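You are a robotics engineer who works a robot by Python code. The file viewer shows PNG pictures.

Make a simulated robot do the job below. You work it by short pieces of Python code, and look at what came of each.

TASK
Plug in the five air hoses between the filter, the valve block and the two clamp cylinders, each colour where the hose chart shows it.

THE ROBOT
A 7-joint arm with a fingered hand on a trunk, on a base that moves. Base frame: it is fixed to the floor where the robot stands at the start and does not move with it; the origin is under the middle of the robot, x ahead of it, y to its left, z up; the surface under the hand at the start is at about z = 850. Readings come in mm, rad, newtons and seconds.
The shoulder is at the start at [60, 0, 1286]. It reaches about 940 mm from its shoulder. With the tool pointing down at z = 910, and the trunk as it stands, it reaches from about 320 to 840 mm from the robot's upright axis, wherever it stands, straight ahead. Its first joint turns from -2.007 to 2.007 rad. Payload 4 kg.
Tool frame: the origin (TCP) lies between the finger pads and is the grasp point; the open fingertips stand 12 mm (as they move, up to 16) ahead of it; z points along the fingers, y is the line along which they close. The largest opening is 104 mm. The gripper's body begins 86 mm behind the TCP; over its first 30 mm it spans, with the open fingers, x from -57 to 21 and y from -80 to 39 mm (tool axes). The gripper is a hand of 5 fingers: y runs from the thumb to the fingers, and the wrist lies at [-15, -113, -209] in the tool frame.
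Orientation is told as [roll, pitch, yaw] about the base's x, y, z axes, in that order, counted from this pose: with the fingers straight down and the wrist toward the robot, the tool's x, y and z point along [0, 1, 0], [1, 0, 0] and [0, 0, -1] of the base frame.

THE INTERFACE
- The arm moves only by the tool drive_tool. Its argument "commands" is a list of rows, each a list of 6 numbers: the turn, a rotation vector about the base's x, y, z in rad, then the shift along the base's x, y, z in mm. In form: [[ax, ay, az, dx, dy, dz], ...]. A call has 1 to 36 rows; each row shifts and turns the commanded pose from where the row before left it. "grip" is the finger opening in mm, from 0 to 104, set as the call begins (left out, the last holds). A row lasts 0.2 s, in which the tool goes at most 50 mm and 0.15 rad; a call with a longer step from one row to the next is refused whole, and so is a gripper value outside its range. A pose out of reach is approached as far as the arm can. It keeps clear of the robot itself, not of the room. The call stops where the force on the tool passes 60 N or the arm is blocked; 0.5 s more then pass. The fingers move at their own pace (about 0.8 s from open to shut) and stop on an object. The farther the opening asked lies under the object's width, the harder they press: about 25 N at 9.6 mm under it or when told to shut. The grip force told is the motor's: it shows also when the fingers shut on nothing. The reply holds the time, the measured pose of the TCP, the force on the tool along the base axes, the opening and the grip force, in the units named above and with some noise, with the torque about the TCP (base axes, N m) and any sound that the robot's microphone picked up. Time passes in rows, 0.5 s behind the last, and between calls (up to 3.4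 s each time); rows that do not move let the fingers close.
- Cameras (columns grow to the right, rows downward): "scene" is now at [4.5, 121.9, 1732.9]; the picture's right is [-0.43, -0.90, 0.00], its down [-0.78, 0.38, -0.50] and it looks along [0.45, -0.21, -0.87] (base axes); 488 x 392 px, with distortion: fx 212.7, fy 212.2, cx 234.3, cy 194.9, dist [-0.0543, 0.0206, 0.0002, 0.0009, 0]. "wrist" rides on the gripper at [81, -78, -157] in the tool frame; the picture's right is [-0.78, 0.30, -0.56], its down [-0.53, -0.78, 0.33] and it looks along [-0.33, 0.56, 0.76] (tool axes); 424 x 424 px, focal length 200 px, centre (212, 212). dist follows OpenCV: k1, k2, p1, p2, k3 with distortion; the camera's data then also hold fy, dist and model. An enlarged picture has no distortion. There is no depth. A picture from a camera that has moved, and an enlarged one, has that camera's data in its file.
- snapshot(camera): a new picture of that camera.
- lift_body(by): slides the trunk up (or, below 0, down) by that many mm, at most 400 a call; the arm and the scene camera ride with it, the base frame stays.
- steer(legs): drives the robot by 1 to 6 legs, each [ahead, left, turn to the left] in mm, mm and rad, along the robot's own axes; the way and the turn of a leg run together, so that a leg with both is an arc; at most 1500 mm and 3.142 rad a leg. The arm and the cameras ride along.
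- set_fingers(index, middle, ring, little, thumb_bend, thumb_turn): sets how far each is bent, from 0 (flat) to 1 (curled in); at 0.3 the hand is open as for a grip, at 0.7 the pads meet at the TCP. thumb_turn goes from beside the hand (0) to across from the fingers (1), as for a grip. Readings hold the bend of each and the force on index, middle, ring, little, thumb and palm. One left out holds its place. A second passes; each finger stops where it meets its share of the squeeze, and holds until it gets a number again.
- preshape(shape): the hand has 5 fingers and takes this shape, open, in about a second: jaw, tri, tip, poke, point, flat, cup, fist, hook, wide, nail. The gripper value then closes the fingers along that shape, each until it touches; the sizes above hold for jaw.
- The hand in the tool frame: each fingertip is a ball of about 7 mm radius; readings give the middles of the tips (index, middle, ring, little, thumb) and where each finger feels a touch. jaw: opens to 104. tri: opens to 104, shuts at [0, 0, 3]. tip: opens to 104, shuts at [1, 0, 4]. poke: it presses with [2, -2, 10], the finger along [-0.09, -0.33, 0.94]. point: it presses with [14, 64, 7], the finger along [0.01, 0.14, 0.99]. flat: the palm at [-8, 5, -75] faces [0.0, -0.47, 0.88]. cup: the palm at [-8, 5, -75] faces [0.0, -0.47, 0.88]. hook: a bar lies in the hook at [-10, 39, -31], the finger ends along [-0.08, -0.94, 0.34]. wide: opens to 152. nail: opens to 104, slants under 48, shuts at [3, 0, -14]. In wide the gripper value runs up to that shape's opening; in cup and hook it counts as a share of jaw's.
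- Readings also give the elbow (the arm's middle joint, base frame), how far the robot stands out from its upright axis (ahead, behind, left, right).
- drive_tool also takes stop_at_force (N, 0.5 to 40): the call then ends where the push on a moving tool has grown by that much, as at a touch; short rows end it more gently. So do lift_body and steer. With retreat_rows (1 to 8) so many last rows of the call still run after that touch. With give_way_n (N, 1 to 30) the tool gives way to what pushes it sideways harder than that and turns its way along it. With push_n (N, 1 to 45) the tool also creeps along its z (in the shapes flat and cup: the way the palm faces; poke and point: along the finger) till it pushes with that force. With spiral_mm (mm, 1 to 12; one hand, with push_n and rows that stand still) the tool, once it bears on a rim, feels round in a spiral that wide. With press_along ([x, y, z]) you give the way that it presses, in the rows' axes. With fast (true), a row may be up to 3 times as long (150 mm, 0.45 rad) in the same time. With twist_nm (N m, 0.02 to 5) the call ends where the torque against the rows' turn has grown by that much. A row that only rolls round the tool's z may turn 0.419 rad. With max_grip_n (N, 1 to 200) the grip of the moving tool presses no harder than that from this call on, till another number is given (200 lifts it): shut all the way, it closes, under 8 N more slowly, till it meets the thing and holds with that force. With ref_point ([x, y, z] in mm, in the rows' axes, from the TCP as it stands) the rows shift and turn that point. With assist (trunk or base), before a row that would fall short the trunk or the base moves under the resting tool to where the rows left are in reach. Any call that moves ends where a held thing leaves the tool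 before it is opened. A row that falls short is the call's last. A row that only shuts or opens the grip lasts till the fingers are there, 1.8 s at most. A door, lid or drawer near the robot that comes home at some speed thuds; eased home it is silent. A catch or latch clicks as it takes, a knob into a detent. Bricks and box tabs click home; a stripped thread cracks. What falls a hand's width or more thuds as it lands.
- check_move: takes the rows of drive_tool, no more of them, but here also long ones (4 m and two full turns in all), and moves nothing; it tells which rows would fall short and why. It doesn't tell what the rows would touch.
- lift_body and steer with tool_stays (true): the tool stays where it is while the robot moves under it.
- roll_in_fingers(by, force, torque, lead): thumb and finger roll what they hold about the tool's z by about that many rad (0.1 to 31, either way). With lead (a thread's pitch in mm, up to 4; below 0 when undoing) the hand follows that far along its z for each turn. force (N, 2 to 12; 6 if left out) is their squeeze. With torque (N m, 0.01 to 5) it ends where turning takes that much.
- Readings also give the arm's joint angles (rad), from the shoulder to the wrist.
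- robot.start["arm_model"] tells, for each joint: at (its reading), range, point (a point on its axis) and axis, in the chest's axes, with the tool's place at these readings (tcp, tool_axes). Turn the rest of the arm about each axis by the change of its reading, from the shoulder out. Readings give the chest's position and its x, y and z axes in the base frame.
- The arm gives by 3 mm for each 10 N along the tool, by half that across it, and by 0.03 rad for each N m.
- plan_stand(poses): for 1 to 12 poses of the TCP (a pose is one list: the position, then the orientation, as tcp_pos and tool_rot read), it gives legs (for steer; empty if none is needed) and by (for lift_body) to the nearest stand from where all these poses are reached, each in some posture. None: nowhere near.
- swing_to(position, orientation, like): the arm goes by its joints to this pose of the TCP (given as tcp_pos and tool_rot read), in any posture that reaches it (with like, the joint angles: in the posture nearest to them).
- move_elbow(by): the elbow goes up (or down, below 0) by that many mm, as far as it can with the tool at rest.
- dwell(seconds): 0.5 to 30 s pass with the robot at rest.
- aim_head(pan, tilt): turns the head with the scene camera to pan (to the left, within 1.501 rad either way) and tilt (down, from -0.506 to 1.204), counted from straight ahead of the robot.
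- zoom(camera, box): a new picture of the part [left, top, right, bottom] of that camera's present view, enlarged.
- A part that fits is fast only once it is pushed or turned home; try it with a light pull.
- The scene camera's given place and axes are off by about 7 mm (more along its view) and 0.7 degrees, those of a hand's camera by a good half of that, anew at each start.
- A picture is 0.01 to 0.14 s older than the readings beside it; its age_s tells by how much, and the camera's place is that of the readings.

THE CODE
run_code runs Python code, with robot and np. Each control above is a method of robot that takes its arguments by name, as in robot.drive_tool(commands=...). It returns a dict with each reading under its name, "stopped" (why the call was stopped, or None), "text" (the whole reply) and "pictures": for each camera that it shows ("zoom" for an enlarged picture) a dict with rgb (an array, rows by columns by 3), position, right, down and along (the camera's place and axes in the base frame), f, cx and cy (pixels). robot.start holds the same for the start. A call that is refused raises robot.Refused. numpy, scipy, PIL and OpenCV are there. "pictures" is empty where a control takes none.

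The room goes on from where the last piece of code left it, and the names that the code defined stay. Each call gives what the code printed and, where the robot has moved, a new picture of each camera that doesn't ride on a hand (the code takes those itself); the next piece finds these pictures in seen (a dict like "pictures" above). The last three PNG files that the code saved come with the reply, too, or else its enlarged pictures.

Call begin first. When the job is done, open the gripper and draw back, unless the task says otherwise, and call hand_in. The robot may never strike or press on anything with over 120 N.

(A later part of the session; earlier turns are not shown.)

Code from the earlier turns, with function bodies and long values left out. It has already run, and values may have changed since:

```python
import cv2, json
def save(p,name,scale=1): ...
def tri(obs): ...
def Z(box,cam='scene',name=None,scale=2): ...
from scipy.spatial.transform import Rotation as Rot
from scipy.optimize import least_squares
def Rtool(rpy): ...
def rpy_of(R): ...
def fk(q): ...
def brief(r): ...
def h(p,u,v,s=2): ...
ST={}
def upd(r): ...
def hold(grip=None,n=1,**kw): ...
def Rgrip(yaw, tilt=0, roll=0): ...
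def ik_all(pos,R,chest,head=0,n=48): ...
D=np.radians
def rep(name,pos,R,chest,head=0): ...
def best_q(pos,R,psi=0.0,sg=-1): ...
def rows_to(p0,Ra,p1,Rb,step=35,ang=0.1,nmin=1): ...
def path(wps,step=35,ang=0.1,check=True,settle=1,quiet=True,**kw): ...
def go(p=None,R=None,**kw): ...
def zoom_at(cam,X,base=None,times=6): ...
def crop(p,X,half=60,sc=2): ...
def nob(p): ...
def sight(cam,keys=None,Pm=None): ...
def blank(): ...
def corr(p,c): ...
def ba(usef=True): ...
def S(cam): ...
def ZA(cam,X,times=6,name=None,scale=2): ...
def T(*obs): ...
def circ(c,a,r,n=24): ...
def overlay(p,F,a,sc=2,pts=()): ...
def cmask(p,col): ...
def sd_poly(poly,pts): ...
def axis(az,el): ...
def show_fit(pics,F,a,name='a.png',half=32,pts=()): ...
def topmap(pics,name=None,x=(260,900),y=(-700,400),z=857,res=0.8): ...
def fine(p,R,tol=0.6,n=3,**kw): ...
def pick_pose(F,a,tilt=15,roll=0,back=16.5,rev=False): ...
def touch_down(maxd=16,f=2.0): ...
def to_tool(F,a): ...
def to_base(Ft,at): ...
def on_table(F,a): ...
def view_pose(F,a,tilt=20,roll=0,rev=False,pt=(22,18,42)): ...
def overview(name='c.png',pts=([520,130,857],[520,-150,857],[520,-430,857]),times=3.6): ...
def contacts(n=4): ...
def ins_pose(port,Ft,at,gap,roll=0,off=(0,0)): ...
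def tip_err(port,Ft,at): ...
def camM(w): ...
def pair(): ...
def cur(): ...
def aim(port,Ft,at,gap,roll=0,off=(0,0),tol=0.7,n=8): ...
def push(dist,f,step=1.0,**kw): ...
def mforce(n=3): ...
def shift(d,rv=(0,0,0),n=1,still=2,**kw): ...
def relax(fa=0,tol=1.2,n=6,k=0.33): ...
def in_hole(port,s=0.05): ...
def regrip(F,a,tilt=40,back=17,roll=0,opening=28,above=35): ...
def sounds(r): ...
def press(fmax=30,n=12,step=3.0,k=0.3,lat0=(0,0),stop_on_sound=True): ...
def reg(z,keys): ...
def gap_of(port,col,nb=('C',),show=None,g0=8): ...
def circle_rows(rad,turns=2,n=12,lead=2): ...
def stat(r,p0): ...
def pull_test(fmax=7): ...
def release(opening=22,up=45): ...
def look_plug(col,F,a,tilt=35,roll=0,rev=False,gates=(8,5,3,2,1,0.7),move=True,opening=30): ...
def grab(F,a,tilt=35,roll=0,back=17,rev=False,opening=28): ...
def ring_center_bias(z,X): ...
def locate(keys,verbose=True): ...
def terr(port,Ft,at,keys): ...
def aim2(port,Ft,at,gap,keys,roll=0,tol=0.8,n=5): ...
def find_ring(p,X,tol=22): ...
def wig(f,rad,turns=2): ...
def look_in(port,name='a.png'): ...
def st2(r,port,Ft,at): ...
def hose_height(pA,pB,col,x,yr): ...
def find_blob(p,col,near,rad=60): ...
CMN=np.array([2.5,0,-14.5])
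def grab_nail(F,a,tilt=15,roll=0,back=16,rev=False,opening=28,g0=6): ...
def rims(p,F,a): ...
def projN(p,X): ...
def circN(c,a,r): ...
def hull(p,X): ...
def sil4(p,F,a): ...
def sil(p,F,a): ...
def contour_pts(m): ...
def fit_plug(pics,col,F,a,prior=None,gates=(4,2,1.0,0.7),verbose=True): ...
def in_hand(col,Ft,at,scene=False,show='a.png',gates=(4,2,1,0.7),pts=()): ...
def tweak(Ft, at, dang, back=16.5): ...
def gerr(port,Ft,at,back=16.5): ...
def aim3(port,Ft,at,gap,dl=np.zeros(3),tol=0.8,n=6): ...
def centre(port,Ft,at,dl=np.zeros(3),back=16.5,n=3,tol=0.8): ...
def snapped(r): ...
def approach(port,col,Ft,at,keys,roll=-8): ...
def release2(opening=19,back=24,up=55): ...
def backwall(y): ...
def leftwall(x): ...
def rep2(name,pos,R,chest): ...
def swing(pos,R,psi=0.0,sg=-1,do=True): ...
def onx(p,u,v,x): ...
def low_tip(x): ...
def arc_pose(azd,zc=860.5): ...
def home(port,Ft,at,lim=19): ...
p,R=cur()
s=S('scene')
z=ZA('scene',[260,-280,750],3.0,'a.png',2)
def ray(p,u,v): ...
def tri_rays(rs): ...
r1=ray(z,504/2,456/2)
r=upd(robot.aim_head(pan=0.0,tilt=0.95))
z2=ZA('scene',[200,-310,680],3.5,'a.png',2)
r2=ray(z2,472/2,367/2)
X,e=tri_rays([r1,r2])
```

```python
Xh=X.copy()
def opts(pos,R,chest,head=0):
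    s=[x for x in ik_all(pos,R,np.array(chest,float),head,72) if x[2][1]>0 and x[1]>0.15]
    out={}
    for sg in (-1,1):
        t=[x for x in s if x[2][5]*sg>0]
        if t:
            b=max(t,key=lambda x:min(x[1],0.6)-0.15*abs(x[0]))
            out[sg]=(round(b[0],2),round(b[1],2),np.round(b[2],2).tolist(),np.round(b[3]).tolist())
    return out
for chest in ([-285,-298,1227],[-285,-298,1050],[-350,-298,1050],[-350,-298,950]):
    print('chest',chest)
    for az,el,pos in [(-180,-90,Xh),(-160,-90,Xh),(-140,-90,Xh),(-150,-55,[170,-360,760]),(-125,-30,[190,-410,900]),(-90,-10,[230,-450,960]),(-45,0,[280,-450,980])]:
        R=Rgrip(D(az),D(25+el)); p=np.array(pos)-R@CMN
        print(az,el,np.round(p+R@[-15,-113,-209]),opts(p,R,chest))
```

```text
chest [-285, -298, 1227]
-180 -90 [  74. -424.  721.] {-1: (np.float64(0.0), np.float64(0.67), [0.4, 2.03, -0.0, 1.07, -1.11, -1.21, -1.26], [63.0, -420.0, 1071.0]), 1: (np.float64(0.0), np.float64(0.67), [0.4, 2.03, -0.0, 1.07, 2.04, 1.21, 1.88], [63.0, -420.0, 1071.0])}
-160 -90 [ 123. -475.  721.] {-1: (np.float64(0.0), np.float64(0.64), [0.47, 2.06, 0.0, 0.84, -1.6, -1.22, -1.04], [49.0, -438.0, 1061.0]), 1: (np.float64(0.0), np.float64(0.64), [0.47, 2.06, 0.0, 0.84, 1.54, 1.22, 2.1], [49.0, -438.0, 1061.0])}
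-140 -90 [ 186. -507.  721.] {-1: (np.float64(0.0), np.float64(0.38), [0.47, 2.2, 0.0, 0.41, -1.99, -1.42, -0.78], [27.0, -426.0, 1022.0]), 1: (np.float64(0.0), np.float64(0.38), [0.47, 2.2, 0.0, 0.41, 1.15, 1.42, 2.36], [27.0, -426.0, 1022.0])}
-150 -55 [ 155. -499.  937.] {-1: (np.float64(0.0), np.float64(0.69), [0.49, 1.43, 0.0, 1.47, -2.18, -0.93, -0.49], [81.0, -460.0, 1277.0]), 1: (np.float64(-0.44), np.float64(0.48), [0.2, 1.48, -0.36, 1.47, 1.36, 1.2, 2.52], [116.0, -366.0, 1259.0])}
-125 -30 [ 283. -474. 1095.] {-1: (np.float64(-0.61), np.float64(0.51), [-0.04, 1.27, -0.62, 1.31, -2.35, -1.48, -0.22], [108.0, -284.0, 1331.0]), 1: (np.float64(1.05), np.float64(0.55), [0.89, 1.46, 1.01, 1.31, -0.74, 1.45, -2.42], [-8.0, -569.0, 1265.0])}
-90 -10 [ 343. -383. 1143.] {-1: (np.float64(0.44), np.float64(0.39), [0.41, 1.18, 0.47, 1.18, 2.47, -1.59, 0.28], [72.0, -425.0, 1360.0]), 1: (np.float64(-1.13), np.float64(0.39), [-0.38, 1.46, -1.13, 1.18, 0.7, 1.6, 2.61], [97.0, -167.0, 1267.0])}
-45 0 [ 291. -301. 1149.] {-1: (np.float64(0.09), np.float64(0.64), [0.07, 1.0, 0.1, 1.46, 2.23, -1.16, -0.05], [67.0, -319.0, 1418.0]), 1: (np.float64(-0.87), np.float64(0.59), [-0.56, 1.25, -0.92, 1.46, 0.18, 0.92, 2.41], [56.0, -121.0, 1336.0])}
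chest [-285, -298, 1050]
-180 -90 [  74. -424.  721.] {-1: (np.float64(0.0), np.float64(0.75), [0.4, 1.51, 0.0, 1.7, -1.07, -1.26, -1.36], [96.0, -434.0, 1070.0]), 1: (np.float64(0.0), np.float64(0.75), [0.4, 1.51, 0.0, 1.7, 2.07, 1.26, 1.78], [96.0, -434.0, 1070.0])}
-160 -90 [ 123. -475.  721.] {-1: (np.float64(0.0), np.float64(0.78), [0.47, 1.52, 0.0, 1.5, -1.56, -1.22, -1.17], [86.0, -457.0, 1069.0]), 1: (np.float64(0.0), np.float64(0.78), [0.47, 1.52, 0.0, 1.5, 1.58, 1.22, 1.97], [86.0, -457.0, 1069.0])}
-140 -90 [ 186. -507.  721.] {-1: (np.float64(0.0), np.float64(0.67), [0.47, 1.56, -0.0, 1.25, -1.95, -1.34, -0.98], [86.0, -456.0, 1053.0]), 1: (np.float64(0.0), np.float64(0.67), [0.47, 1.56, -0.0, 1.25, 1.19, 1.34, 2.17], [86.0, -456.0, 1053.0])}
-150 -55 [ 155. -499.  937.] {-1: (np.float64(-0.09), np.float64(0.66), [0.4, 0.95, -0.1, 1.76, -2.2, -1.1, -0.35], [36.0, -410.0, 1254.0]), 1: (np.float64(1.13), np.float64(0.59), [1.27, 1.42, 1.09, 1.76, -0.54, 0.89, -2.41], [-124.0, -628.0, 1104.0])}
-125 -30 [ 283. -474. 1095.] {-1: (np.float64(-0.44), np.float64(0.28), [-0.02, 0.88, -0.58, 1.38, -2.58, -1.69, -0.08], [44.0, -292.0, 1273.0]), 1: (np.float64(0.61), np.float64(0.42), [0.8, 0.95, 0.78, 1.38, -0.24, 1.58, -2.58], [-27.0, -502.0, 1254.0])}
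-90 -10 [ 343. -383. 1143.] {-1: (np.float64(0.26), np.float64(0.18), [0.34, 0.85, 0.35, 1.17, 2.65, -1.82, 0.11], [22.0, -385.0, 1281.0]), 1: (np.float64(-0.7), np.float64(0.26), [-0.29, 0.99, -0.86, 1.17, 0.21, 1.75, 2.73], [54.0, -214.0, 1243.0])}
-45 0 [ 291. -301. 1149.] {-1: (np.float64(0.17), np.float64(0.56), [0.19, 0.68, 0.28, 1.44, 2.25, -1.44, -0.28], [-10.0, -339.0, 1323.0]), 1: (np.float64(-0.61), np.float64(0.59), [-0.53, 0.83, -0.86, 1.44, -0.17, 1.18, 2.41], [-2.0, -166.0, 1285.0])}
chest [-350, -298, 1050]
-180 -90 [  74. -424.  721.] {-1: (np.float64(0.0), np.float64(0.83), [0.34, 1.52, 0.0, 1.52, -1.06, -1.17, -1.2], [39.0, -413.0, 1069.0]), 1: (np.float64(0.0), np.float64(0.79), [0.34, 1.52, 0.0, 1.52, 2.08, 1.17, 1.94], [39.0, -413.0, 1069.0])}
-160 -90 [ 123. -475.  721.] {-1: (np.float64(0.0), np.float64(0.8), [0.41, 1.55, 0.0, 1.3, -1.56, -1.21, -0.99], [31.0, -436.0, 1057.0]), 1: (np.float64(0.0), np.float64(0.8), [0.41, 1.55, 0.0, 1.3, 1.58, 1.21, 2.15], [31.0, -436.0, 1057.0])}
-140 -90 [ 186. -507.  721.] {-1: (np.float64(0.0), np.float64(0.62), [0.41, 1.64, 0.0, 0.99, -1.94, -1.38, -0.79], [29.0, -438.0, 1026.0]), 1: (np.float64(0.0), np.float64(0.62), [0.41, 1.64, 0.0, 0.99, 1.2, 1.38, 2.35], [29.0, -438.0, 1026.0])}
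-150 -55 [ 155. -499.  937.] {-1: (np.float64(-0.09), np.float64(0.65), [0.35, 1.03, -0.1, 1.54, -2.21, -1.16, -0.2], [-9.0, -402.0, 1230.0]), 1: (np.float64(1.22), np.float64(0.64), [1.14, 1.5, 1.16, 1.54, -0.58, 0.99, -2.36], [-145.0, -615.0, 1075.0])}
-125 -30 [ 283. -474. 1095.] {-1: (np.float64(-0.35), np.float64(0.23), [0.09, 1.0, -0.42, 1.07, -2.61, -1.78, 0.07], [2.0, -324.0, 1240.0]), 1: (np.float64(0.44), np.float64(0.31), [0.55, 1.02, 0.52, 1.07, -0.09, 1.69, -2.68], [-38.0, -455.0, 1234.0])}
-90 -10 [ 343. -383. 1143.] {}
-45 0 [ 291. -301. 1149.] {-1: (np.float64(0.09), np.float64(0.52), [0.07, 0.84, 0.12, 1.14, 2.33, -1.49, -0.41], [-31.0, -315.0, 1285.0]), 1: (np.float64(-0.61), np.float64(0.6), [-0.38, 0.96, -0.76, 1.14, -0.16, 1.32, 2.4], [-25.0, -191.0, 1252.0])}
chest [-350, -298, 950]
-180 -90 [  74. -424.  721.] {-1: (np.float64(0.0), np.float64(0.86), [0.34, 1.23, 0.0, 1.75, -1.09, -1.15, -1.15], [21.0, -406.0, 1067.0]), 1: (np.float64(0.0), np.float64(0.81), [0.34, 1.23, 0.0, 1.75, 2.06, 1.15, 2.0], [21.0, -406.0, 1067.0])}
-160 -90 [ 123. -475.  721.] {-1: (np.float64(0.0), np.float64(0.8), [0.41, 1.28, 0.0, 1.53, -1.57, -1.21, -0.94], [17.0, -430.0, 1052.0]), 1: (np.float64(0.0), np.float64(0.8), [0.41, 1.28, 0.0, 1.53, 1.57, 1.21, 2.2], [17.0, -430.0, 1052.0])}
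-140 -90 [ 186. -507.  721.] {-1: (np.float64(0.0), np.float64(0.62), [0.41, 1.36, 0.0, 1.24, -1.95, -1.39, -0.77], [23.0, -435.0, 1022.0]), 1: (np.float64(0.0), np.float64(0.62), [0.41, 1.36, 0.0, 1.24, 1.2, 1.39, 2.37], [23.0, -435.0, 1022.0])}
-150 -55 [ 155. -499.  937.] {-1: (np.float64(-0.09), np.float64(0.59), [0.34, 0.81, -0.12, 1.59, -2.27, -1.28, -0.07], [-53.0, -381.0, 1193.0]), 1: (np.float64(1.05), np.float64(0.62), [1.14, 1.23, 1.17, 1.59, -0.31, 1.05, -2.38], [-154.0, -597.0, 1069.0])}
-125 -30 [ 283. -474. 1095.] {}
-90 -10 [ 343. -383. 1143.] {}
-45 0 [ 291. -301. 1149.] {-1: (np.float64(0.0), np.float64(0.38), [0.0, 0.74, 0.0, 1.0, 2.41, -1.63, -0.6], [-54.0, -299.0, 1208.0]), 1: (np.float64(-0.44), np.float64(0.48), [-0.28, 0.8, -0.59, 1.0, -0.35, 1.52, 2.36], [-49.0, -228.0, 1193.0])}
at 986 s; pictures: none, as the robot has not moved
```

```python
def fkb(q,chest=None,head=None):
    c=np.array(ST['chest position']) if chest is None else np.array(chest,float); hd=ST['robot x, y, heading'][2] if head is None else head
    Rc=Rot.from_euler('z',hd).as_matrix(); p,R,pts=fk(q); return Rc@p+c,Rc@R,[Rc@x+c for x in pts]
def solve_pos(q,pos,chest=None):
    q=np.array(q,float)
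    def res(x):
        qq=q.copy(); qq[[0,1,3]]=x; p,R,_=fkb(qq,chest); return p+R@CMN-pos
    s=least_squares(res,q[[0,1,3]]); q[[0,1,3]]=s.x; return q,np.linalg.norm(s.fun)
at0=np.array([np.cos(D(25)),0,np.sin(D(25))])
def desc(q,chest=None):
    p,R,pts=fkb(q,chest); a=R@at0
    print(np.round(q,2),'G',np.round(p+R@CMN),'plug az %.0f el %.0f'%(np.degrees(np.arctan2(a[1],a[0])),np.degrees(np.arcsin(a[2]))),'z',np.round(R[:,2],2),'wrist',np.round(pts[5]),'cam',np.round(p+R@[81,-78,-157]))
q0=np.array([0.47,2.06,0.0,0.84,1.54,1.22,2.1]); q0=np.array([0.4,2.03,-0.0,1.07,2.04,1.21,1.88])
for q1 in (np.array([0.07,1.0,0.1,1.46,2.23,-1.16,-0.05]),):
    for s,pos in zip(np.linspace(0,1,9),[Xh,[215,-325,680],[185,-345,740],[165,-370,800],[160,-395,860],[175,-420,910],[200,-440,950],[240,-450,975],[280,-450,980]]):
        q,e=solve_pos(q0+(q1-q0)*s,np.array(pos,float)); desc(q)
```

```text
[0.4  2.03 0.   1.09 2.04 1.21 1.88] G [ 243. -311.  623.] plug az 153 el -89 z [ 0.9  -0.   -0.43] wrist [  74. -424.  722.] cam [  80. -389.  613.]
[0.38 1.69 0.01 1.52 2.06 0.91 1.64] G [ 215. -325.  680.] plug az -117 el -70 z [ 0.82 -0.06 -0.57] wrist [  80. -416.  836.] cam [  65. -415.  722.]
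[0.36 1.42 0.02 1.79 2.09 0.62 1.4 ] G [ 185. -345.  740.] plug az -105 el -52 z [ 0.77 -0.08 -0.63] wrist [  83. -407.  932.] cam [  60. -443.  826.]
[0.33 1.18 0.04 1.95 2.11 0.32 1.16] G [ 165. -370.  800.] plug az -93 el -35 z [ 0.74 -0.09 -0.67] wrist [  90. -395. 1012.] cam [  72. -464.  922.]
[0.28 0.97 0.05 2.04 2.13 0.02 0.91] G [ 160. -395.  860.] plug az -81 el -20 z [ 0.71 -0.08 -0.7 ] wrist [ 102. -378. 1078.] cam [  99. -472. 1011.]
[ 0.23  0.84  0.06  2.02  2.16 -0.27  0.67] G [ 175. -420.  910.] plug az -69 el -7 z [ 0.67 -0.1  -0.74] wrist [ 128. -361. 1123.] cam [ 144. -467. 1081.]
[ 0.17  0.8   0.08  1.92  2.18 -0.57  0.43] G [ 200. -440.  950.] plug az -59 el 0 z [ 0.58 -0.15 -0.8 ] wrist [ 167. -343. 1152.] cam [ 199. -452. 1130.]
[ 0.12  0.85  0.09  1.73  2.21 -0.86  0.19] G [ 240. -450.  975.] plug az -50 el 3 z [ 0.47 -0.22 -0.86] wrist [ 225. -322. 1161.] cam [ 269. -428. 1152.]
[ 0.07  0.99  0.1   1.46  2.23 -1.16 -0.05] G [ 280. -450.  980.] plug az -45 el 0 z [ 0.3  -0.3  -0.91] wrist [ 292. -300. 1149.] cam [ 343. -403. 1142.]
at 986 s; pictures: none, as the robot has not moved
```

```python
q1=np.array([0.07,1.0,0.1,1.46,2.23,-1.16,-0.05])
qa,_=solve_pos(q0+(q1-q0)*0.8,np.array([190,-430,1000.]))
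qc=np.array(ST['joint angles'])
for s in np.linspace(0,1,7): desc(qc+(qa-qc)*s)
def swing_q(q):
    p,R,_=fkb(q); r=upd(robot.swing_to(position=[float(x) for x in p],orientation=list(map(float,rpy_of(R))),like=list(map(float,q)))); brief(r); return r
```

```text
[ 1.49  1.28  1.28  1.71 -0.64  0.96 -1.06] G [ 163. -474. 1028.] plug az 143 el -17 z [-0.11  0.08 -0.99] wrist [ 131. -591. 1218.] cam [  70. -501. 1180.]
[ 1.26  1.17  1.08  1.76 -0.16  0.69 -0.83] G [ 207. -360. 1033.] plug az 122 el 5 z [-0.22  0.45 -0.87] wrist [ 163. -520. 1187.] cam [ 135. -408. 1192.]
[ 1.04  1.07  0.88  1.8   0.31  0.41 -0.6 ] G [ 251. -299. 1025.] plug az 93 el 20 z [-0.19  0.7  -0.69] wrist [ 175. -459. 1165.] cam [ 204. -351. 1191.]
[ 0.81  0.97  0.68  1.85  0.78  0.14 -0.36] G [ 286. -293.  997.] plug az 56 el 20 z [ 0.04  0.79 -0.62] wrist [ 176. -412. 1154.] cam [ 262. -337. 1170.]
[ 0.58  0.87  0.48  1.9   1.25 -0.14 -0.13] G [ 295. -332.  972.] plug az 20 el 9 z [ 0.34  0.65 -0.68] wrist [ 172. -375. 1156.] cam [ 286. -362. 1149.]
[ 0.35  0.77  0.28  1.94  1.72 -0.41  0.1 ] G [ 262. -391.  972.] plug az -16 el 2 z [ 0.56  0.29 -0.77] wrist [ 165. -345. 1170.] cam [ 263. -403. 1152.]
[ 0.12  0.66  0.08  1.99  2.19 -0.69  0.34] G [ 190. -430. 1000.] plug az -53 el 3 z [ 0.56 -0.16 -0.81] wrist [ 156. -319. 1194.] cam [ 198. -425. 1180.]
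at 986 s; pictures: none, as the robot has not moved
```

```python
r=swing_q(qa)
def jpath(ss,poss):
    w=[]
    for s,pos in zip(ss,poss):
        q,e=solve_pos(q0+(q1-q0)*s,np.array(pos,float)); p,R,_=fkb(q); w.append((p,R))
    return w
w=jpath([0.7,0.6,0.5,0.4,0.3,0.2,0.1,0],[[170,-420,950],[155,-405,905],[145,-390,860],[140,-370,815],[140,-350,770],[140,-335,730],[145,-320,695],[150,-311,665]])
p0,Ra=cur(); rows=[]
for p1,Rb in w: rows+=rows_to(p0,Ra,p1,Rb,25,0.1); p0,Ra=p1,Rb
print(len(rows)); print(robot.check_move(commands=rows[:36])['text'][:500])
```

```text
t:989.3 | stopped:None | tcp_pos:[196.9, -429.6, 987.8] | tool_rot:[0.39, 0.084, -1.259] | force:[0.5, -0.8, -0.9] | ft_torque:[-0.01, 0.0, 0.03] | width:28.3 | grip_force:0.1 | finger forces:[0.0, 0.1, 0.0, 0.0, 0.1, 0.0] | joint angles:[0.738, 0.693, 0.578, 2.22, 1.023, -0.681, -0.106] | elbow:[-58.4, -449.1, 1494.6] | robot x, y, heading:[-284.9, -297.8, -0.003] | chest position:[-283.3, -297.0, 1227.1]
41
every row is in reach
fingertips at the last pose, as now bent (base frame): [[142.0, -304.0, 698.0], [127.0, -323.0, 734.0], [132.0, -322.0, 752.0], [135.0, -320.0, 764.0], [145.0, -346.0, 709.0]]
at 989 s; pictures: scene
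```

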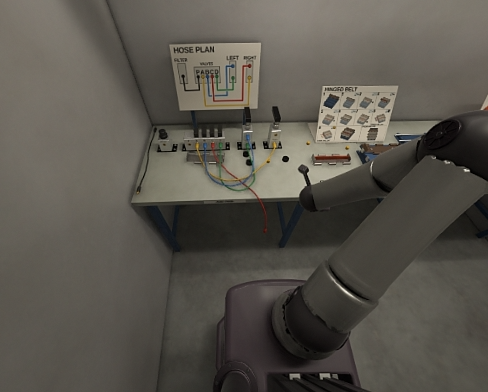

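```python
print(cur()); print(fkb(np.array(ST['joint angles']))[:2]); print(fkb(qa)[:2], rpy_of(fkb(qa)[1]), qa)
```

```text
(array([ 197.35, -429.5 ,  987.22]), array([[ 0.89,  0.31,  0.34],
       [ 0.26, -0.95,  0.19],
       [ 0.38, -0.08, -0.92]]))
(array([ 195.71, -429.88,  988.36]), array([[ 0.89,  0.31,  0.34],
       [ 0.25, -0.95,  0.19],
       [ 0.38, -0.08, -0.92]]))
(array([ 196.62, -428.95,  987.43]), array([[ 0.4 , -0.73,  0.56],
       [-0.8 , -0.57, -0.16],
       [ 0.44, -0.39, -0.81]])) [ 0.39  0.08 -1.26] [ 0.12  0.66  0.08  1.99  2.19 -0.69  0.34]
at 989 s; pictures: none, as the robot has not moved
```

```python
R0=np.array([[0,1,0],[1,0,0],[0,0,-1.]]).T
import types,dis
used={}
def names(co):
    s=set(i.argval for i in dis.get_instructions(co) if i.opname=='LOAD_GLOBAL')
    for c in co.co_consts:
        if isinstance(c,types.CodeType): s|=names(c)
    return s
for n,f in list(globals().items()):
    if isinstance(f,types.FunctionType) and f.__globals__ is globals():
        for g in names(f.__code__):
            if g in globals() and not callable(globals()[g]) and not isinstance(globals()[g],types.ModuleType): used.setdefault(g,[]).append(n)
print({k:v[:3] for k,v in used.items()})
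print(rpy_of(cur()[1]), ST['tool_rot'])
qc=np.array(ST['joint angles'])
for s_ in np.linspace(0,1,4): desc(qc+(qa-qc)*s_)
```

```text
{'robot': ['Z', 'brief', 'upd'], 'R0': ['Rtool', 'rpy_of'], 'AXS': ['fk'], 'Q0': ['fk'], 'AM': ['fk', 'ik_all'], 'PTS': ['fk', 'ik_all'], 'ST': ['upd', 'best_q', 'sight'], 'RNG': ['ik_all'], 'MR': ['cur', 'tweak'], 'MP': ['cur', 'tweak'], 'LAT': ['find_ring', 'in_hole', 'press'], 'UP': ['find_ring', 'press', 'circle_rows'], 'P0': ['sight', 'ba'], 'PORTS': ['sight', 'ba'], 'CAL': ['sight', 'ba'], 'CC': ['S', 'ZA', 'locate'], 'NRM': ['ins_pose', 'tip_err', 'aim'], 'AZ0': ['ins_pose', 'regrip', 'backwall'], 'PP': ['ins_pose', 'tip_err', 'in_hole'], 'PAIRS': ['pair'], 'CM': ['regrip', 'grab'], 'RRING': ['ring_center_bias'], 'GAP': ['look_in', 'st2'], 'CMN': ['grab_nail', 'arc_pose', 'solve_pos'], 'PROF': ['rims', 'sil4'], 'TT': ['circN'], 'WC': ['backwall', 'leftwall'], 'hd': ['rep2'], 'J': ['arc_pose'], 'at0': ['desc'], 'q1': ['jpath'], 'q0': ['jpath']}
[ 0.39  0.08 -1.26] [0.39, 0.084, -1.259]
[ 0.74  0.69  0.58  2.22  1.02 -0.68 -0.11] G [ 193. -432. 1003.] plug az 18 el -3 z [ 0.34  0.19 -0.92] wrist [  77. -365. 1185.] cam [ 191. -365. 1170.]
[ 0.53  0.68  0.41  2.14  1.41 -0.68  0.04] G [ 188. -444.  993.] plug az -6 el -2 z [ 0.41  0.12 -0.9 ] wrist [ 103. -354. 1182.] cam [ 208. -398. 1166.]
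[ 0.33  0.67  0.25  2.07  1.8  -0.68  0.19] G [ 186. -444.  993.] plug az -29 el 1 z [ 0.5  -0.01 -0.87] wrist [ 130. -338. 1184.] cam [ 209. -420. 1170.]
[ 0.12  0.66  0.08  1.99  2.19 -0.69  0.34] G [ 190. -429. 1000.] plug az -53 el 3 z [ 0.56 -0.16 -0.81] wrist [ 156. -318. 1194.] cam [ 198. -424. 1180.]
at 989 s; pictures: none, as the robot has not moved
```

```python
r=swing_q(qa)
w=jpath([0.7,0.6,0.5,0.4],[[170,-420,950],[155,-405,905],[145,-390,860],[140,-370,815]])
r=path(w,step=25,ang=0.1); brief(r)
```

```text
t:992.0 | stopped:None | tcp_pos:[196.0, -427.7, 987.7] | tool_rot:[0.496, 0.399, -2.471] | force:[-0.7, 0.4, 0.5] | ft_torque:[0.02, 0.01, 0.0] | width:28.3 | grip_force:0.0 | finger forces:[0.1, 0.0, 0.1, 0.0, 0.1, 0.0] | joint angles:[0.129, 0.66, 0.091, 1.998, 2.176, -0.682, 0.347] | elbow:[-10.0, -326.0, 1504.6] | robot x, y, heading:[-284.9, -297.8, -0.003] | chest position:[-281.6, -296.0, 1228.2]
t:995.6 | stopped:None | tcp_pos:[152.2, -369.8, 805.2] | tool_rot:[-0.363, 0.716, 2.502] | force:[0.2, -0.6, -0.7] | ft_torque:[0.04, 0.02, -0.01] | width:28.3 | grip_force:0.1 | finger forces:[0.1, 0.0, 0.1, 0.0, 0.0, 0.0] | joint angles:[0.443, 1.147, 0.145, 2.014, 2.297, 0.187, 0.859] | elbow:[65.9, -433.8, 1378.9] | robot x, y, heading:[-284.9, -297.8, -0.003] | chest position:[-281.3, -297.2, 1235.4]
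  >> joints allow a turn about the tool's z of: [1.396, -1.745]
at 996 s; pictures: scene
```

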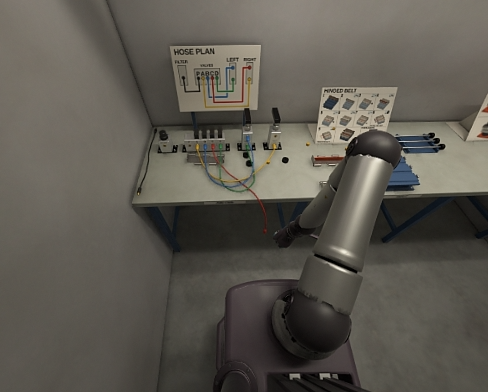

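```python
w=jpath([0.3,0.2,0.1,0],[[140,-350,770],[140,-335,730],[148,-325,695],[165,-322,660]])
r=path(w,step=25,ang=0.1,settle=3); brief(r)
zw=ZA('wrist',Xh,2.5,'a.png',2)
zs=ZA('scene',Xh,6,'b.png',2)
```

```text
t:1000.9 | stopped:None | tcp_pos:[178.4, -320.5, 652.5] | tool_rot:[-0.909, -0.091, 1.44] | force:[-0.2, 0.3, -0.9] | ft_torque:[0.0, -0.03, -0.01] | width:28.3 | grip_force:0.0 | finger forces:[0.0, 0.1, 0.1, 0.1, 0.0, 0.0] | joint angles:[0.703, 1.902, 0.152, 1.454, 1.866, 1.03, 1.803] | elbow:[28.7, -511.2, 1120.3] | robot x, y, heading:[-284.9, -297.8, -0.003] | chest position:[-281.6, -297.5, 1235.4]
  >> mean force: [0.3, 0.04, -0.12]
  >> joints allow a turn about the tool's z of: [0.0, -2.094]
at 1001 s; pictures: scene, a.png, b.png
```

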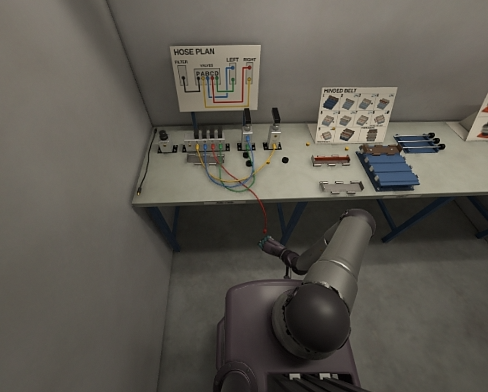

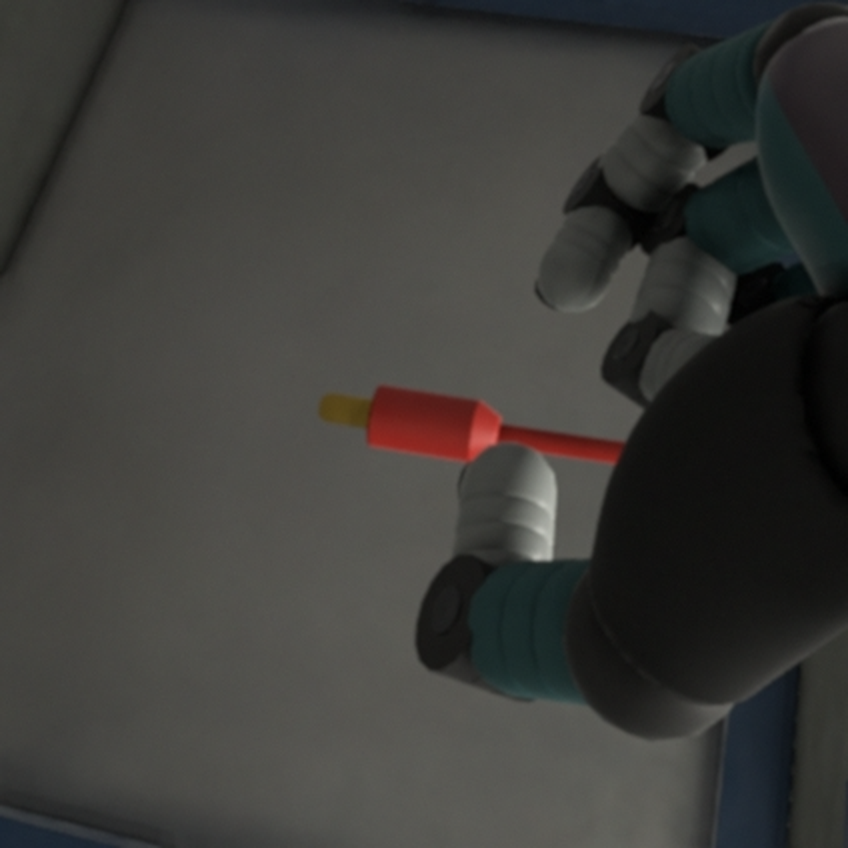

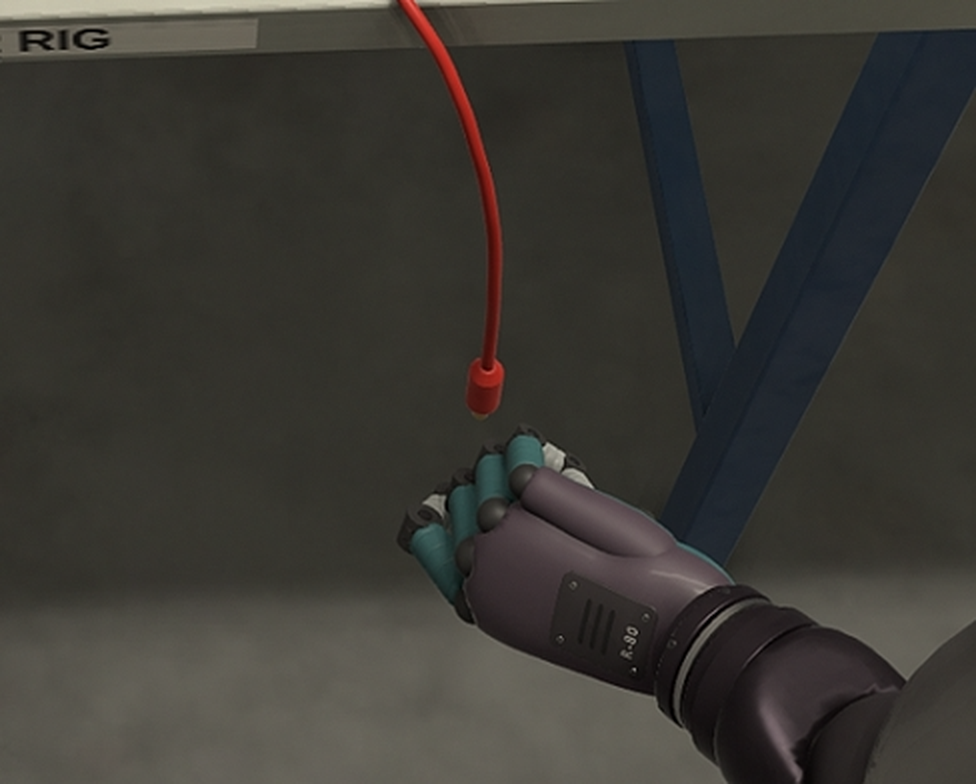

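```python
QH=Rot.from_euler('y',-np.pi/2).as_matrix()  # -z -> +x
def rotpic(p):
    q=dict(p)
    for n in('position','right','down','along'): q[n]=QH@p[n]
    return q
def fit_hang(pics,F,a,gates=(8,5,3,2,1,0.7),name='a.png'):
    ps=[rotpic(p) for p in pics]; Fr,ar=fit_plug(ps,'red',QH@F,QH@a,gates=gates,verbose=True)
    show_fit(ps,Fr,ar,name,half=35); F,a=QH.T@Fr,QH.T@ar; print('F',F,'a',a); return F,a
pA,RA=cur(); views=[ZA('wrist',Xh,4)]
for d in ([0,-45,-20],[15,0,-35]):
    go(pA+d,RA,step=15,settle=3); views.append(ZA('wrist',Xh,4))
def cen(p):
    m=cmask(p,'red'); dt=cv2.distanceTransform(m,cv2.DIST_L2,5); ys,xs=np.nonzero(dt>0.8*dt.max()); return ray(p,xs.mean(),ys.mean())
Xc,e=tri_rays([cen(p) for p in views]+[cen(zs)]); print(Xc,e)
Fh,ah=fit_hang(views,Xc+[0,0,-13],np.array([0,0,-1.]))
```

```text
[ 245.55 -310.7   622.95] [1.0057579109964385, 6.767586739719339, 5.469605088367359, 1.0255023011360769]
fit F [-609.4 -309.9  248.4] az -2.4 el -5.3 n [86, 219, 119, 212, 42, 89] rms [0.37, 0.23, 0.27, 0.32, 0.51, 0.56]
F [ 248.44 -309.89  609.38] a [-0.09 -0.04 -0.99]
at 1005 s; pictures: scene, a.png
```

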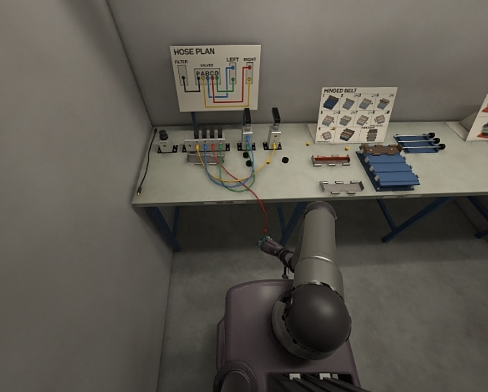

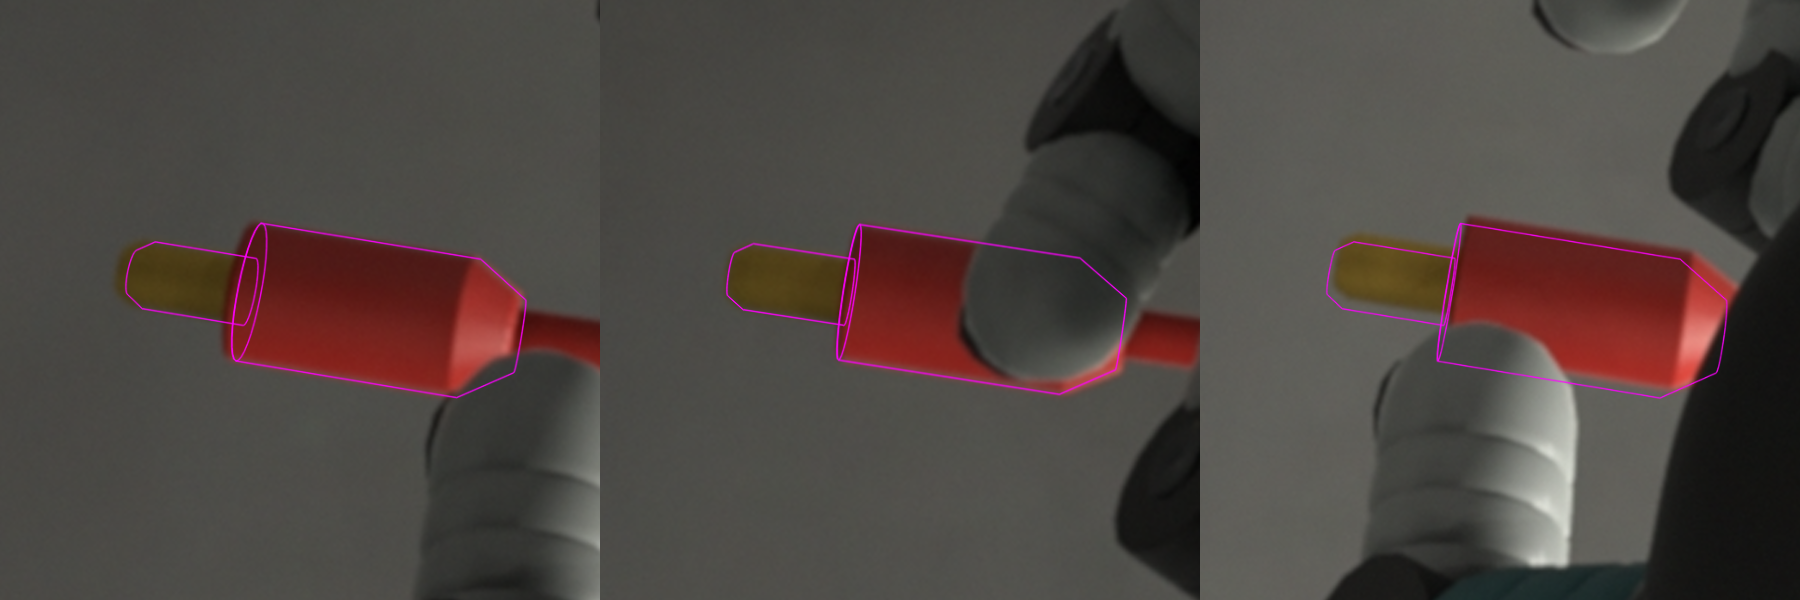

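```python
def hang_pose(F,a,gap,back=16):
    R=Rgrip(np.pi,D(-65)); v=np.cross(R@at0,a); R=Rot.from_rotvec(v).as_matrix()@R
    n=R@np.array([-np.sin(D(25)),0,np.cos(D(25))])  # toward the plug, normal to its axis
    return F-a*back-n*gap-R@CMN,R,n
p,R,n=hang_pose(Fh,ah,25); print(p,n)
r=go(p+R@[0,4,0],R,step=8,settle=3,grip=34); v1=ZA('wrist',Fh-ah*6,4)
r=go(p+R@[0,-22,0]-n*3,R,step=8,settle=3); v2=ZA('wrist',Fh-ah*6,4)
r=go(p+R@[0,30,0]-n*3-ah*10,R,step=8,settle=3); v3=ZA('wrist',Fh-ah*6,4)
Fh,ah=fit_hang([v1,v2,v3],Fh,ah,gates=(4,2,1,0.7))
for v in (v1,v2,v3): fit_hang([v],Fh,ah,gates=(3,2,1,0.7),name='b.png')
```

```text
[ 238.8  -309.37  622.45] [ 1.   -0.   -0.09]
fit F [-610.9 -310.8  241.9] az -0.7 el -2.3 n [177, 283, 166, 269, 90, 149] rms [0.31, 0.23, 0.34, 0.4, 0.37, 0.34]
F [ 241.92 -310.8   610.89] a [-0.04 -0.01 -1.  ]
fit F [-610.  -308.7  246.6] az -1.2 el -3.3 n [186, 330] rms [0.19, 0.29]
F [ 246.63 -308.67  610.04] a [-0.06 -0.02 -1.  ]
fit F [-610.  -308.3  245.9] az -1.3 el -2.7 n [168, 307] rms [0.21, 0.24]
F [ 245.94 -308.33  609.99] a [-0.05 -0.02 -1.  ]
fit F [-610.1 -309.3  249.7] az -2.1 el -5.4 n [196, 296] rms [0.15, 0.15]
F [ 249.66 -309.32  610.06] a [-0.09 -0.04 -0.99]
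at 1010 s; pictures: scene, a.png, b.png
```

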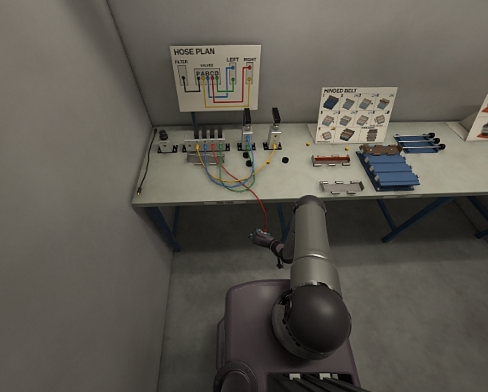

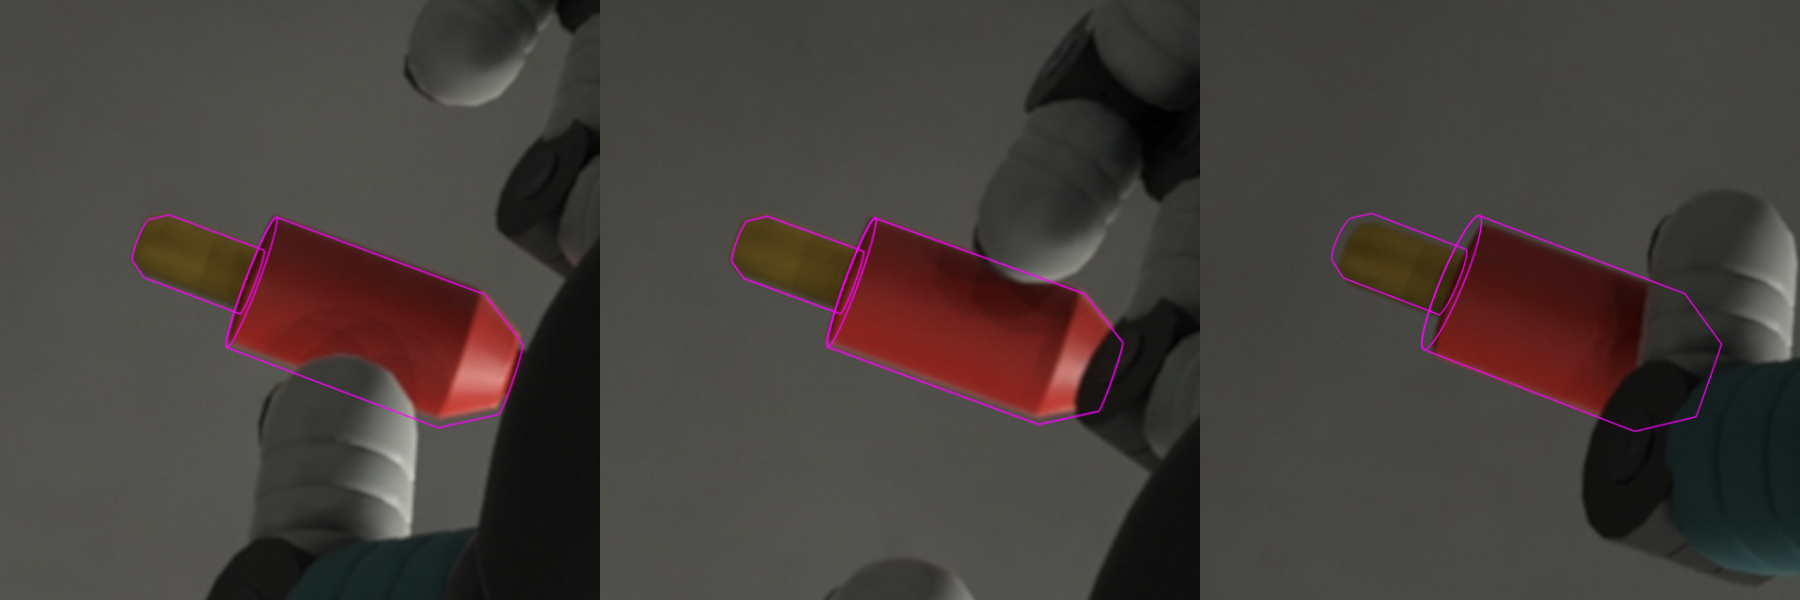

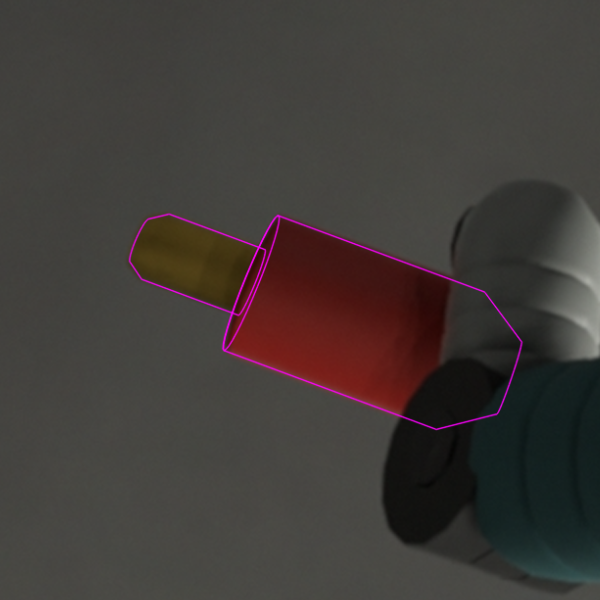

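```python
Fh=np.array([245.5,-309.5,610.3]); ah=np.array([-0.05,-0.02,-1.]); ah/=np.linalg.norm(ah)
p,R,n=hang_pose(Fh,ah,25); r=go(p,R,step=8,settle=1,grip=28)
p,R,n=hang_pose(Fh,ah,0); fine(p,R,tol=1.0) if False else None
r=go(p-n*6,R,step=4,settle=1); fine(p,R,tol=1.0)
v1=ZA('wrist',Fh-ah*6,4,'b.png',1)
r=hold(0,8,max_grip_n=4); print(r['width'],r['grip_force'],r.get('touch'),r['fingertips'][0],r['fingertips'][4])
def in_hand2(col,Ft,at,show='a.png',gates=(4,2,1,0.7)):
    # fit in the tool frame (no singularity for a hanging plug)
    c2=contacts(3); ft=np.array(ST['fingertips']); mid=c2.mean(0) if c2 is not None else (ft[0]+ft[4])/2+[0,0,0.5]
    p,R=cur(); F,a=to_base(Ft,at); z=ZA('wrist',F-a*6,5); q=dict(z); q['position']=R.T@(z['position']-p)
    for n in('right','down','along'): q[n]=R.T@z[n]
    def pr(f,b):
        c=f+b*((mid-f)@b); e=c-mid; return [e[1]/0.25,e[0]/3.0,e[2]/3.0,b[1]/0.06]
    Ft,at=fit_plug([q],col,Ft,at,prior=pr,gates=gates); c=Ft+at*((mid-Ft)@at); tm=(ft[0]+ft[4])/2
    print('tool F',Ft,'pitch %.1f yaw %.1f'%(np.degrees(np.arctan2(at[2],at[0])),np.degrees(np.arcsin(at[1]))),'grip back %.1f'%((Ft-mid)@at),'axis-mid',c-mid,'axis-tips',Ft+at*((tm-Ft)@at)-tm,'contacts',None if c2 is None else c2.round(1).tolist())
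    show_fit([q],Ft,at,show,half=28); return Ft,at
Ft,at=in_hand2('red',CMN+at0*16,at0,gates=(6,4,2,1,0.7))
```

```text
off by 7.8 0.01
t:1011.1 | stopped:None | tcp_pos:[235.7, -300.0, 626.9] | tool_rot:[-1.075, 0.022, 1.574] | force:[-0.6, 0.4, -0.1] | ft_torque:[0.01, -0.01, 0.01] | width:27.9 | grip_force:0.1 | finger forces:[0.0, 0.0, 0.0, 0.1, 0.0, 0.0] | joint angles:[0.305, 2.0, -0.075, 1.189, 2.159, 1.251, 1.862] | elbow:[78.7, -396.7, 1088.3] | robot x, y, heading:[-284.9, -297.8, -0.003] | chest position:[-281.8, -297.4, 1235.8]
  >> out of reach, approached as far as the arm can: row 4 (row 4: the arm would meet the robot's body; short by 8.0 mm and 0.017 rad)
  >> joints allow a turn about the tool's z of: [0.0, -1.571]
off by 18.2 0.01
t:1011.7 | stopped:None | tcp_pos:[237.1, -301.8, 625.3] | tool_rot:[-1.077, 0.024, 1.575] | force:[0.1, 0.5, -0.2] | ft_torque:[0.0, 0.01, 0.02] | width:28.3 | grip_force:0.1 | finger forces:[0.0, 0.1, 0.1, 0.0, 0.0, 0.0] | joint angles:[0.307, 2.002, -0.075, 1.18, 2.155, 1.248, 1.868] | elbow:[78.8, -393.5, 1090.3] | robot x, y, heading:[-284.9, -297.8, -0.003] | chest position:[-281.7, -297.4, 1235.8]
  >> out of reach, approached as far as the arm can: row 2 (row 2: the arm would meet the robot's body; short by 3.0 mm and 0.0 rad)
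  >> joints allow a turn about the tool's z of: [0.0, -1.571]
off by 23.8 0.01
t:1011.9 | stopped:None | tcp_pos:[237.1, -301.7, 625.3] | tool_rot:[-1.077, 0.024, 1.575] | force:[0.5, -0.4, -0.4] | ft_torque:[-0.01, 0.02, 0.01] | width:28.3 | grip_force:0.0 | finger forces:[0.0, 0.0, 0.0, 0.0, 0.1, 0.1] | joint angles:[0.307, 2.002, -0.075, 1.18, 2.155, 1.248, 1.868] | elbow:[78.8, -393.5, 1090.3] | robot x, y, heading:[-284.9, -297.8, -0.003] | chest position:[-281.8, -297.3, 1235.8]
  >> out of reach, approached as far as the arm can: row 1 (row 1: the arm would meet the robot's body; short by 24.0 mm and 0.017 rad)
  >> joints allow a turn about the tool's z of: [0.0, -1.571]
off by 23.8 0.01
t:1012.2 | stopped:None | tcp_pos:[237.0, -301.7, 625.3] | tool_rot:[-1.077, 0.024, 1.575] | force:[0.0, -0.7, 0.5] | ft_torque:[0.02, 0.01, 0.0] | width:28.3 | grip_force:0.0 | finger forces:[0.0, 0.1, 0.0, 0.0, 0.0, 0.0] | joint angles:[0.307, 2.002, -0.075, 1.18, 2.155, 1.248, 1.868] | elbow:[78.8, -393.5, 1089.2] | robot x, y, heading:[-284.9, -297.8, -0.003] | chest position:[-281.8, -297.4, 1235.8]
  >> out of reach, approached as far as the arm can: row 1 (row 1: the arm would meet the robot's body; short by 23.0 mm and 0.017 rad)
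  >> joints allow a turn about the tool's z of: [0.0, -1.571]
off by 23.9 0.01
t:1012.5 | stopped:None | tcp_pos:[237.0, -301.7, 625.3] | tool_rot:[-1.077, 0.024, 1.575] | force:[-0.7, 0.2, 0.0] | ft_torque:[0.0, 0.01, -0.01] | width:28.3 | grip_force:0.1 | finger forces:[0.0, 0.0, 0.1, 0.1, 0.1, 0.1] | joint angles:[0.307, 2.002, -0.075, 1.18, 2.155, 1.248, 1.868] | elbow:[78.8, -393.5, 1089.2] | robot x, y, heading:[-284.9, -297.8, -0.003] | chest position:[-281.8, -297.4, 1235.8]
  >> out of reach, approached as far as the arm can: row 1 (row 1: the arm would meet the robot's body; short by 26.0 mm and 0.017 rad)
  >> joints allow a turn about the tool's z of: [0.0, -1.571]
0.0 4.0 None [4.1, 4.6, -14.1] [1.9, -7.1, -14.9]
fit F [18.6 -1.  -9.8] az 0.6 el 24.3 n [0, 77] rms [0.17]
tool F [18.58 -1.04 -9.83] pitch 24.3 yaw 0.6 grip back 15.9 axis-mid [ 1.08  0.05 -2.39] axis-tips [ 0.89  0.05 -1.97] contacts None
at 1016 s; pictures: scene, b.png, a.png
```

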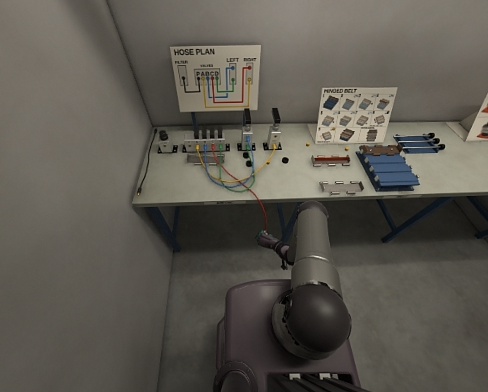

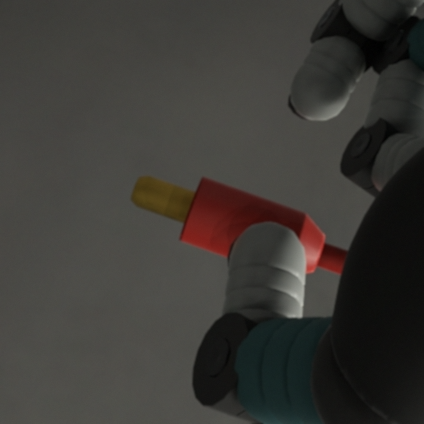

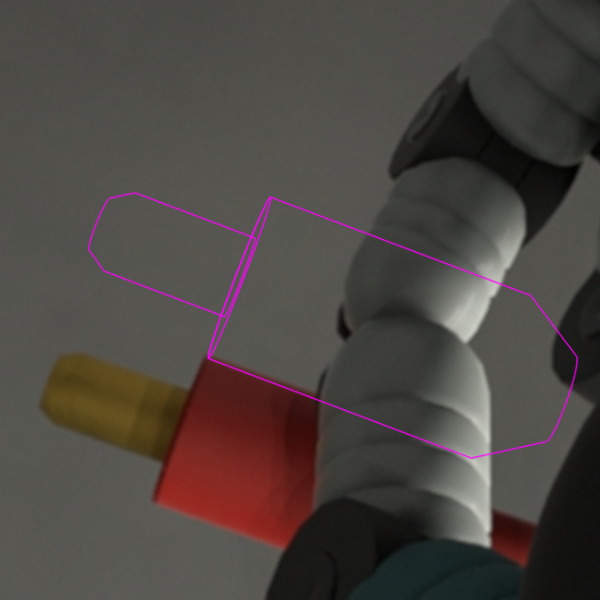

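```python
r=hold(28,3)
r=upd(robot.lift_body(by=-130,tool_stays=True)); brief(r)
p,R,n=hang_pose(Fh,ah,25); r=go(p,R,step=8,settle=3); brief(r)
v1=ZA('wrist',Fh-ah*6,4); zs=ZA('scene',Fh-ah*13,6,'b.png',2)
F2,a2=fit_hang([v1],Fh,ah,gates=(5,3,2,1,0.7))
p,R,n=hang_pose(Fh,ah,0); print(robot.check_move(commands=rows_to(*cur(),p+n*10,R,10,0.1))['text'][:200])
```

```text
t:1020.1 | stopped:None | tcp_pos:[237.3, -302.8, 626.7] | tool_rot:[-1.077, 0.025, 1.575] | force:[0.3, -0.4, 0.2] | ft_torque:[-0.01, -0.02, 0.01] | width:28.1 | grip_force:0.0 | finger forces:[0.0, 0.0, 0.0, 0.1, 0.1, 0.1] | joint angles:[0.286, 1.611, -0.087, 1.662, 2.168, 1.314, 1.798] | elbow:[110.4, -394.9, 1090.9] | robot x, y, heading:[-284.9, -297.8, -0.003] | chest position:[-281.8, -297.7, 1102.3]
t:1021.2 | stopped:None | tcp_pos:[234.2, -309.5, 623.3] | tool_rot:[-1.084, 0.013, 1.575] | force:[0.0, 0.6, -0.2] | ft_torque:[0.02, 0.01, 0.0] | width:28.1 | grip_force:0.0 | finger forces:[0.0, 0.1, 0.0, 0.0, 0.0, 0.0] | joint angles:[0.307, 1.632, -0.096, 1.642, 2.145, 1.333, 1.803] | elbow:[108.7, -403.9, 1083.1] | robot x, y, heading:[-284.9, -297.8, -0.003] | chest position:[-281.8, -297.7, 1102.5]
  >> mean force: [-0.05, 0.03, -0.13]
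  >> joints allow a turn about the tool's z of: [0.873, -2.094]
fit F [-610.8 -308.8  247.7] az -0.1 el -1.0 n [181, 305] rms [0.27, 0.24]
F [ 247.72 -308.75  610.82] a [-0.02 -0.   -1.  ]
every row is in reach
fingertips at the last pose, as now bent (base frame): [[258.0, -287.0, 626.0], [233.0, -311.0, 651.0], [234.0, -315.0, 669.0], [233.0, -315.0, 682.0], [257.0, -330.0, 627.0]]
at 1021 s; pictures: scene, b.png, a.png
```

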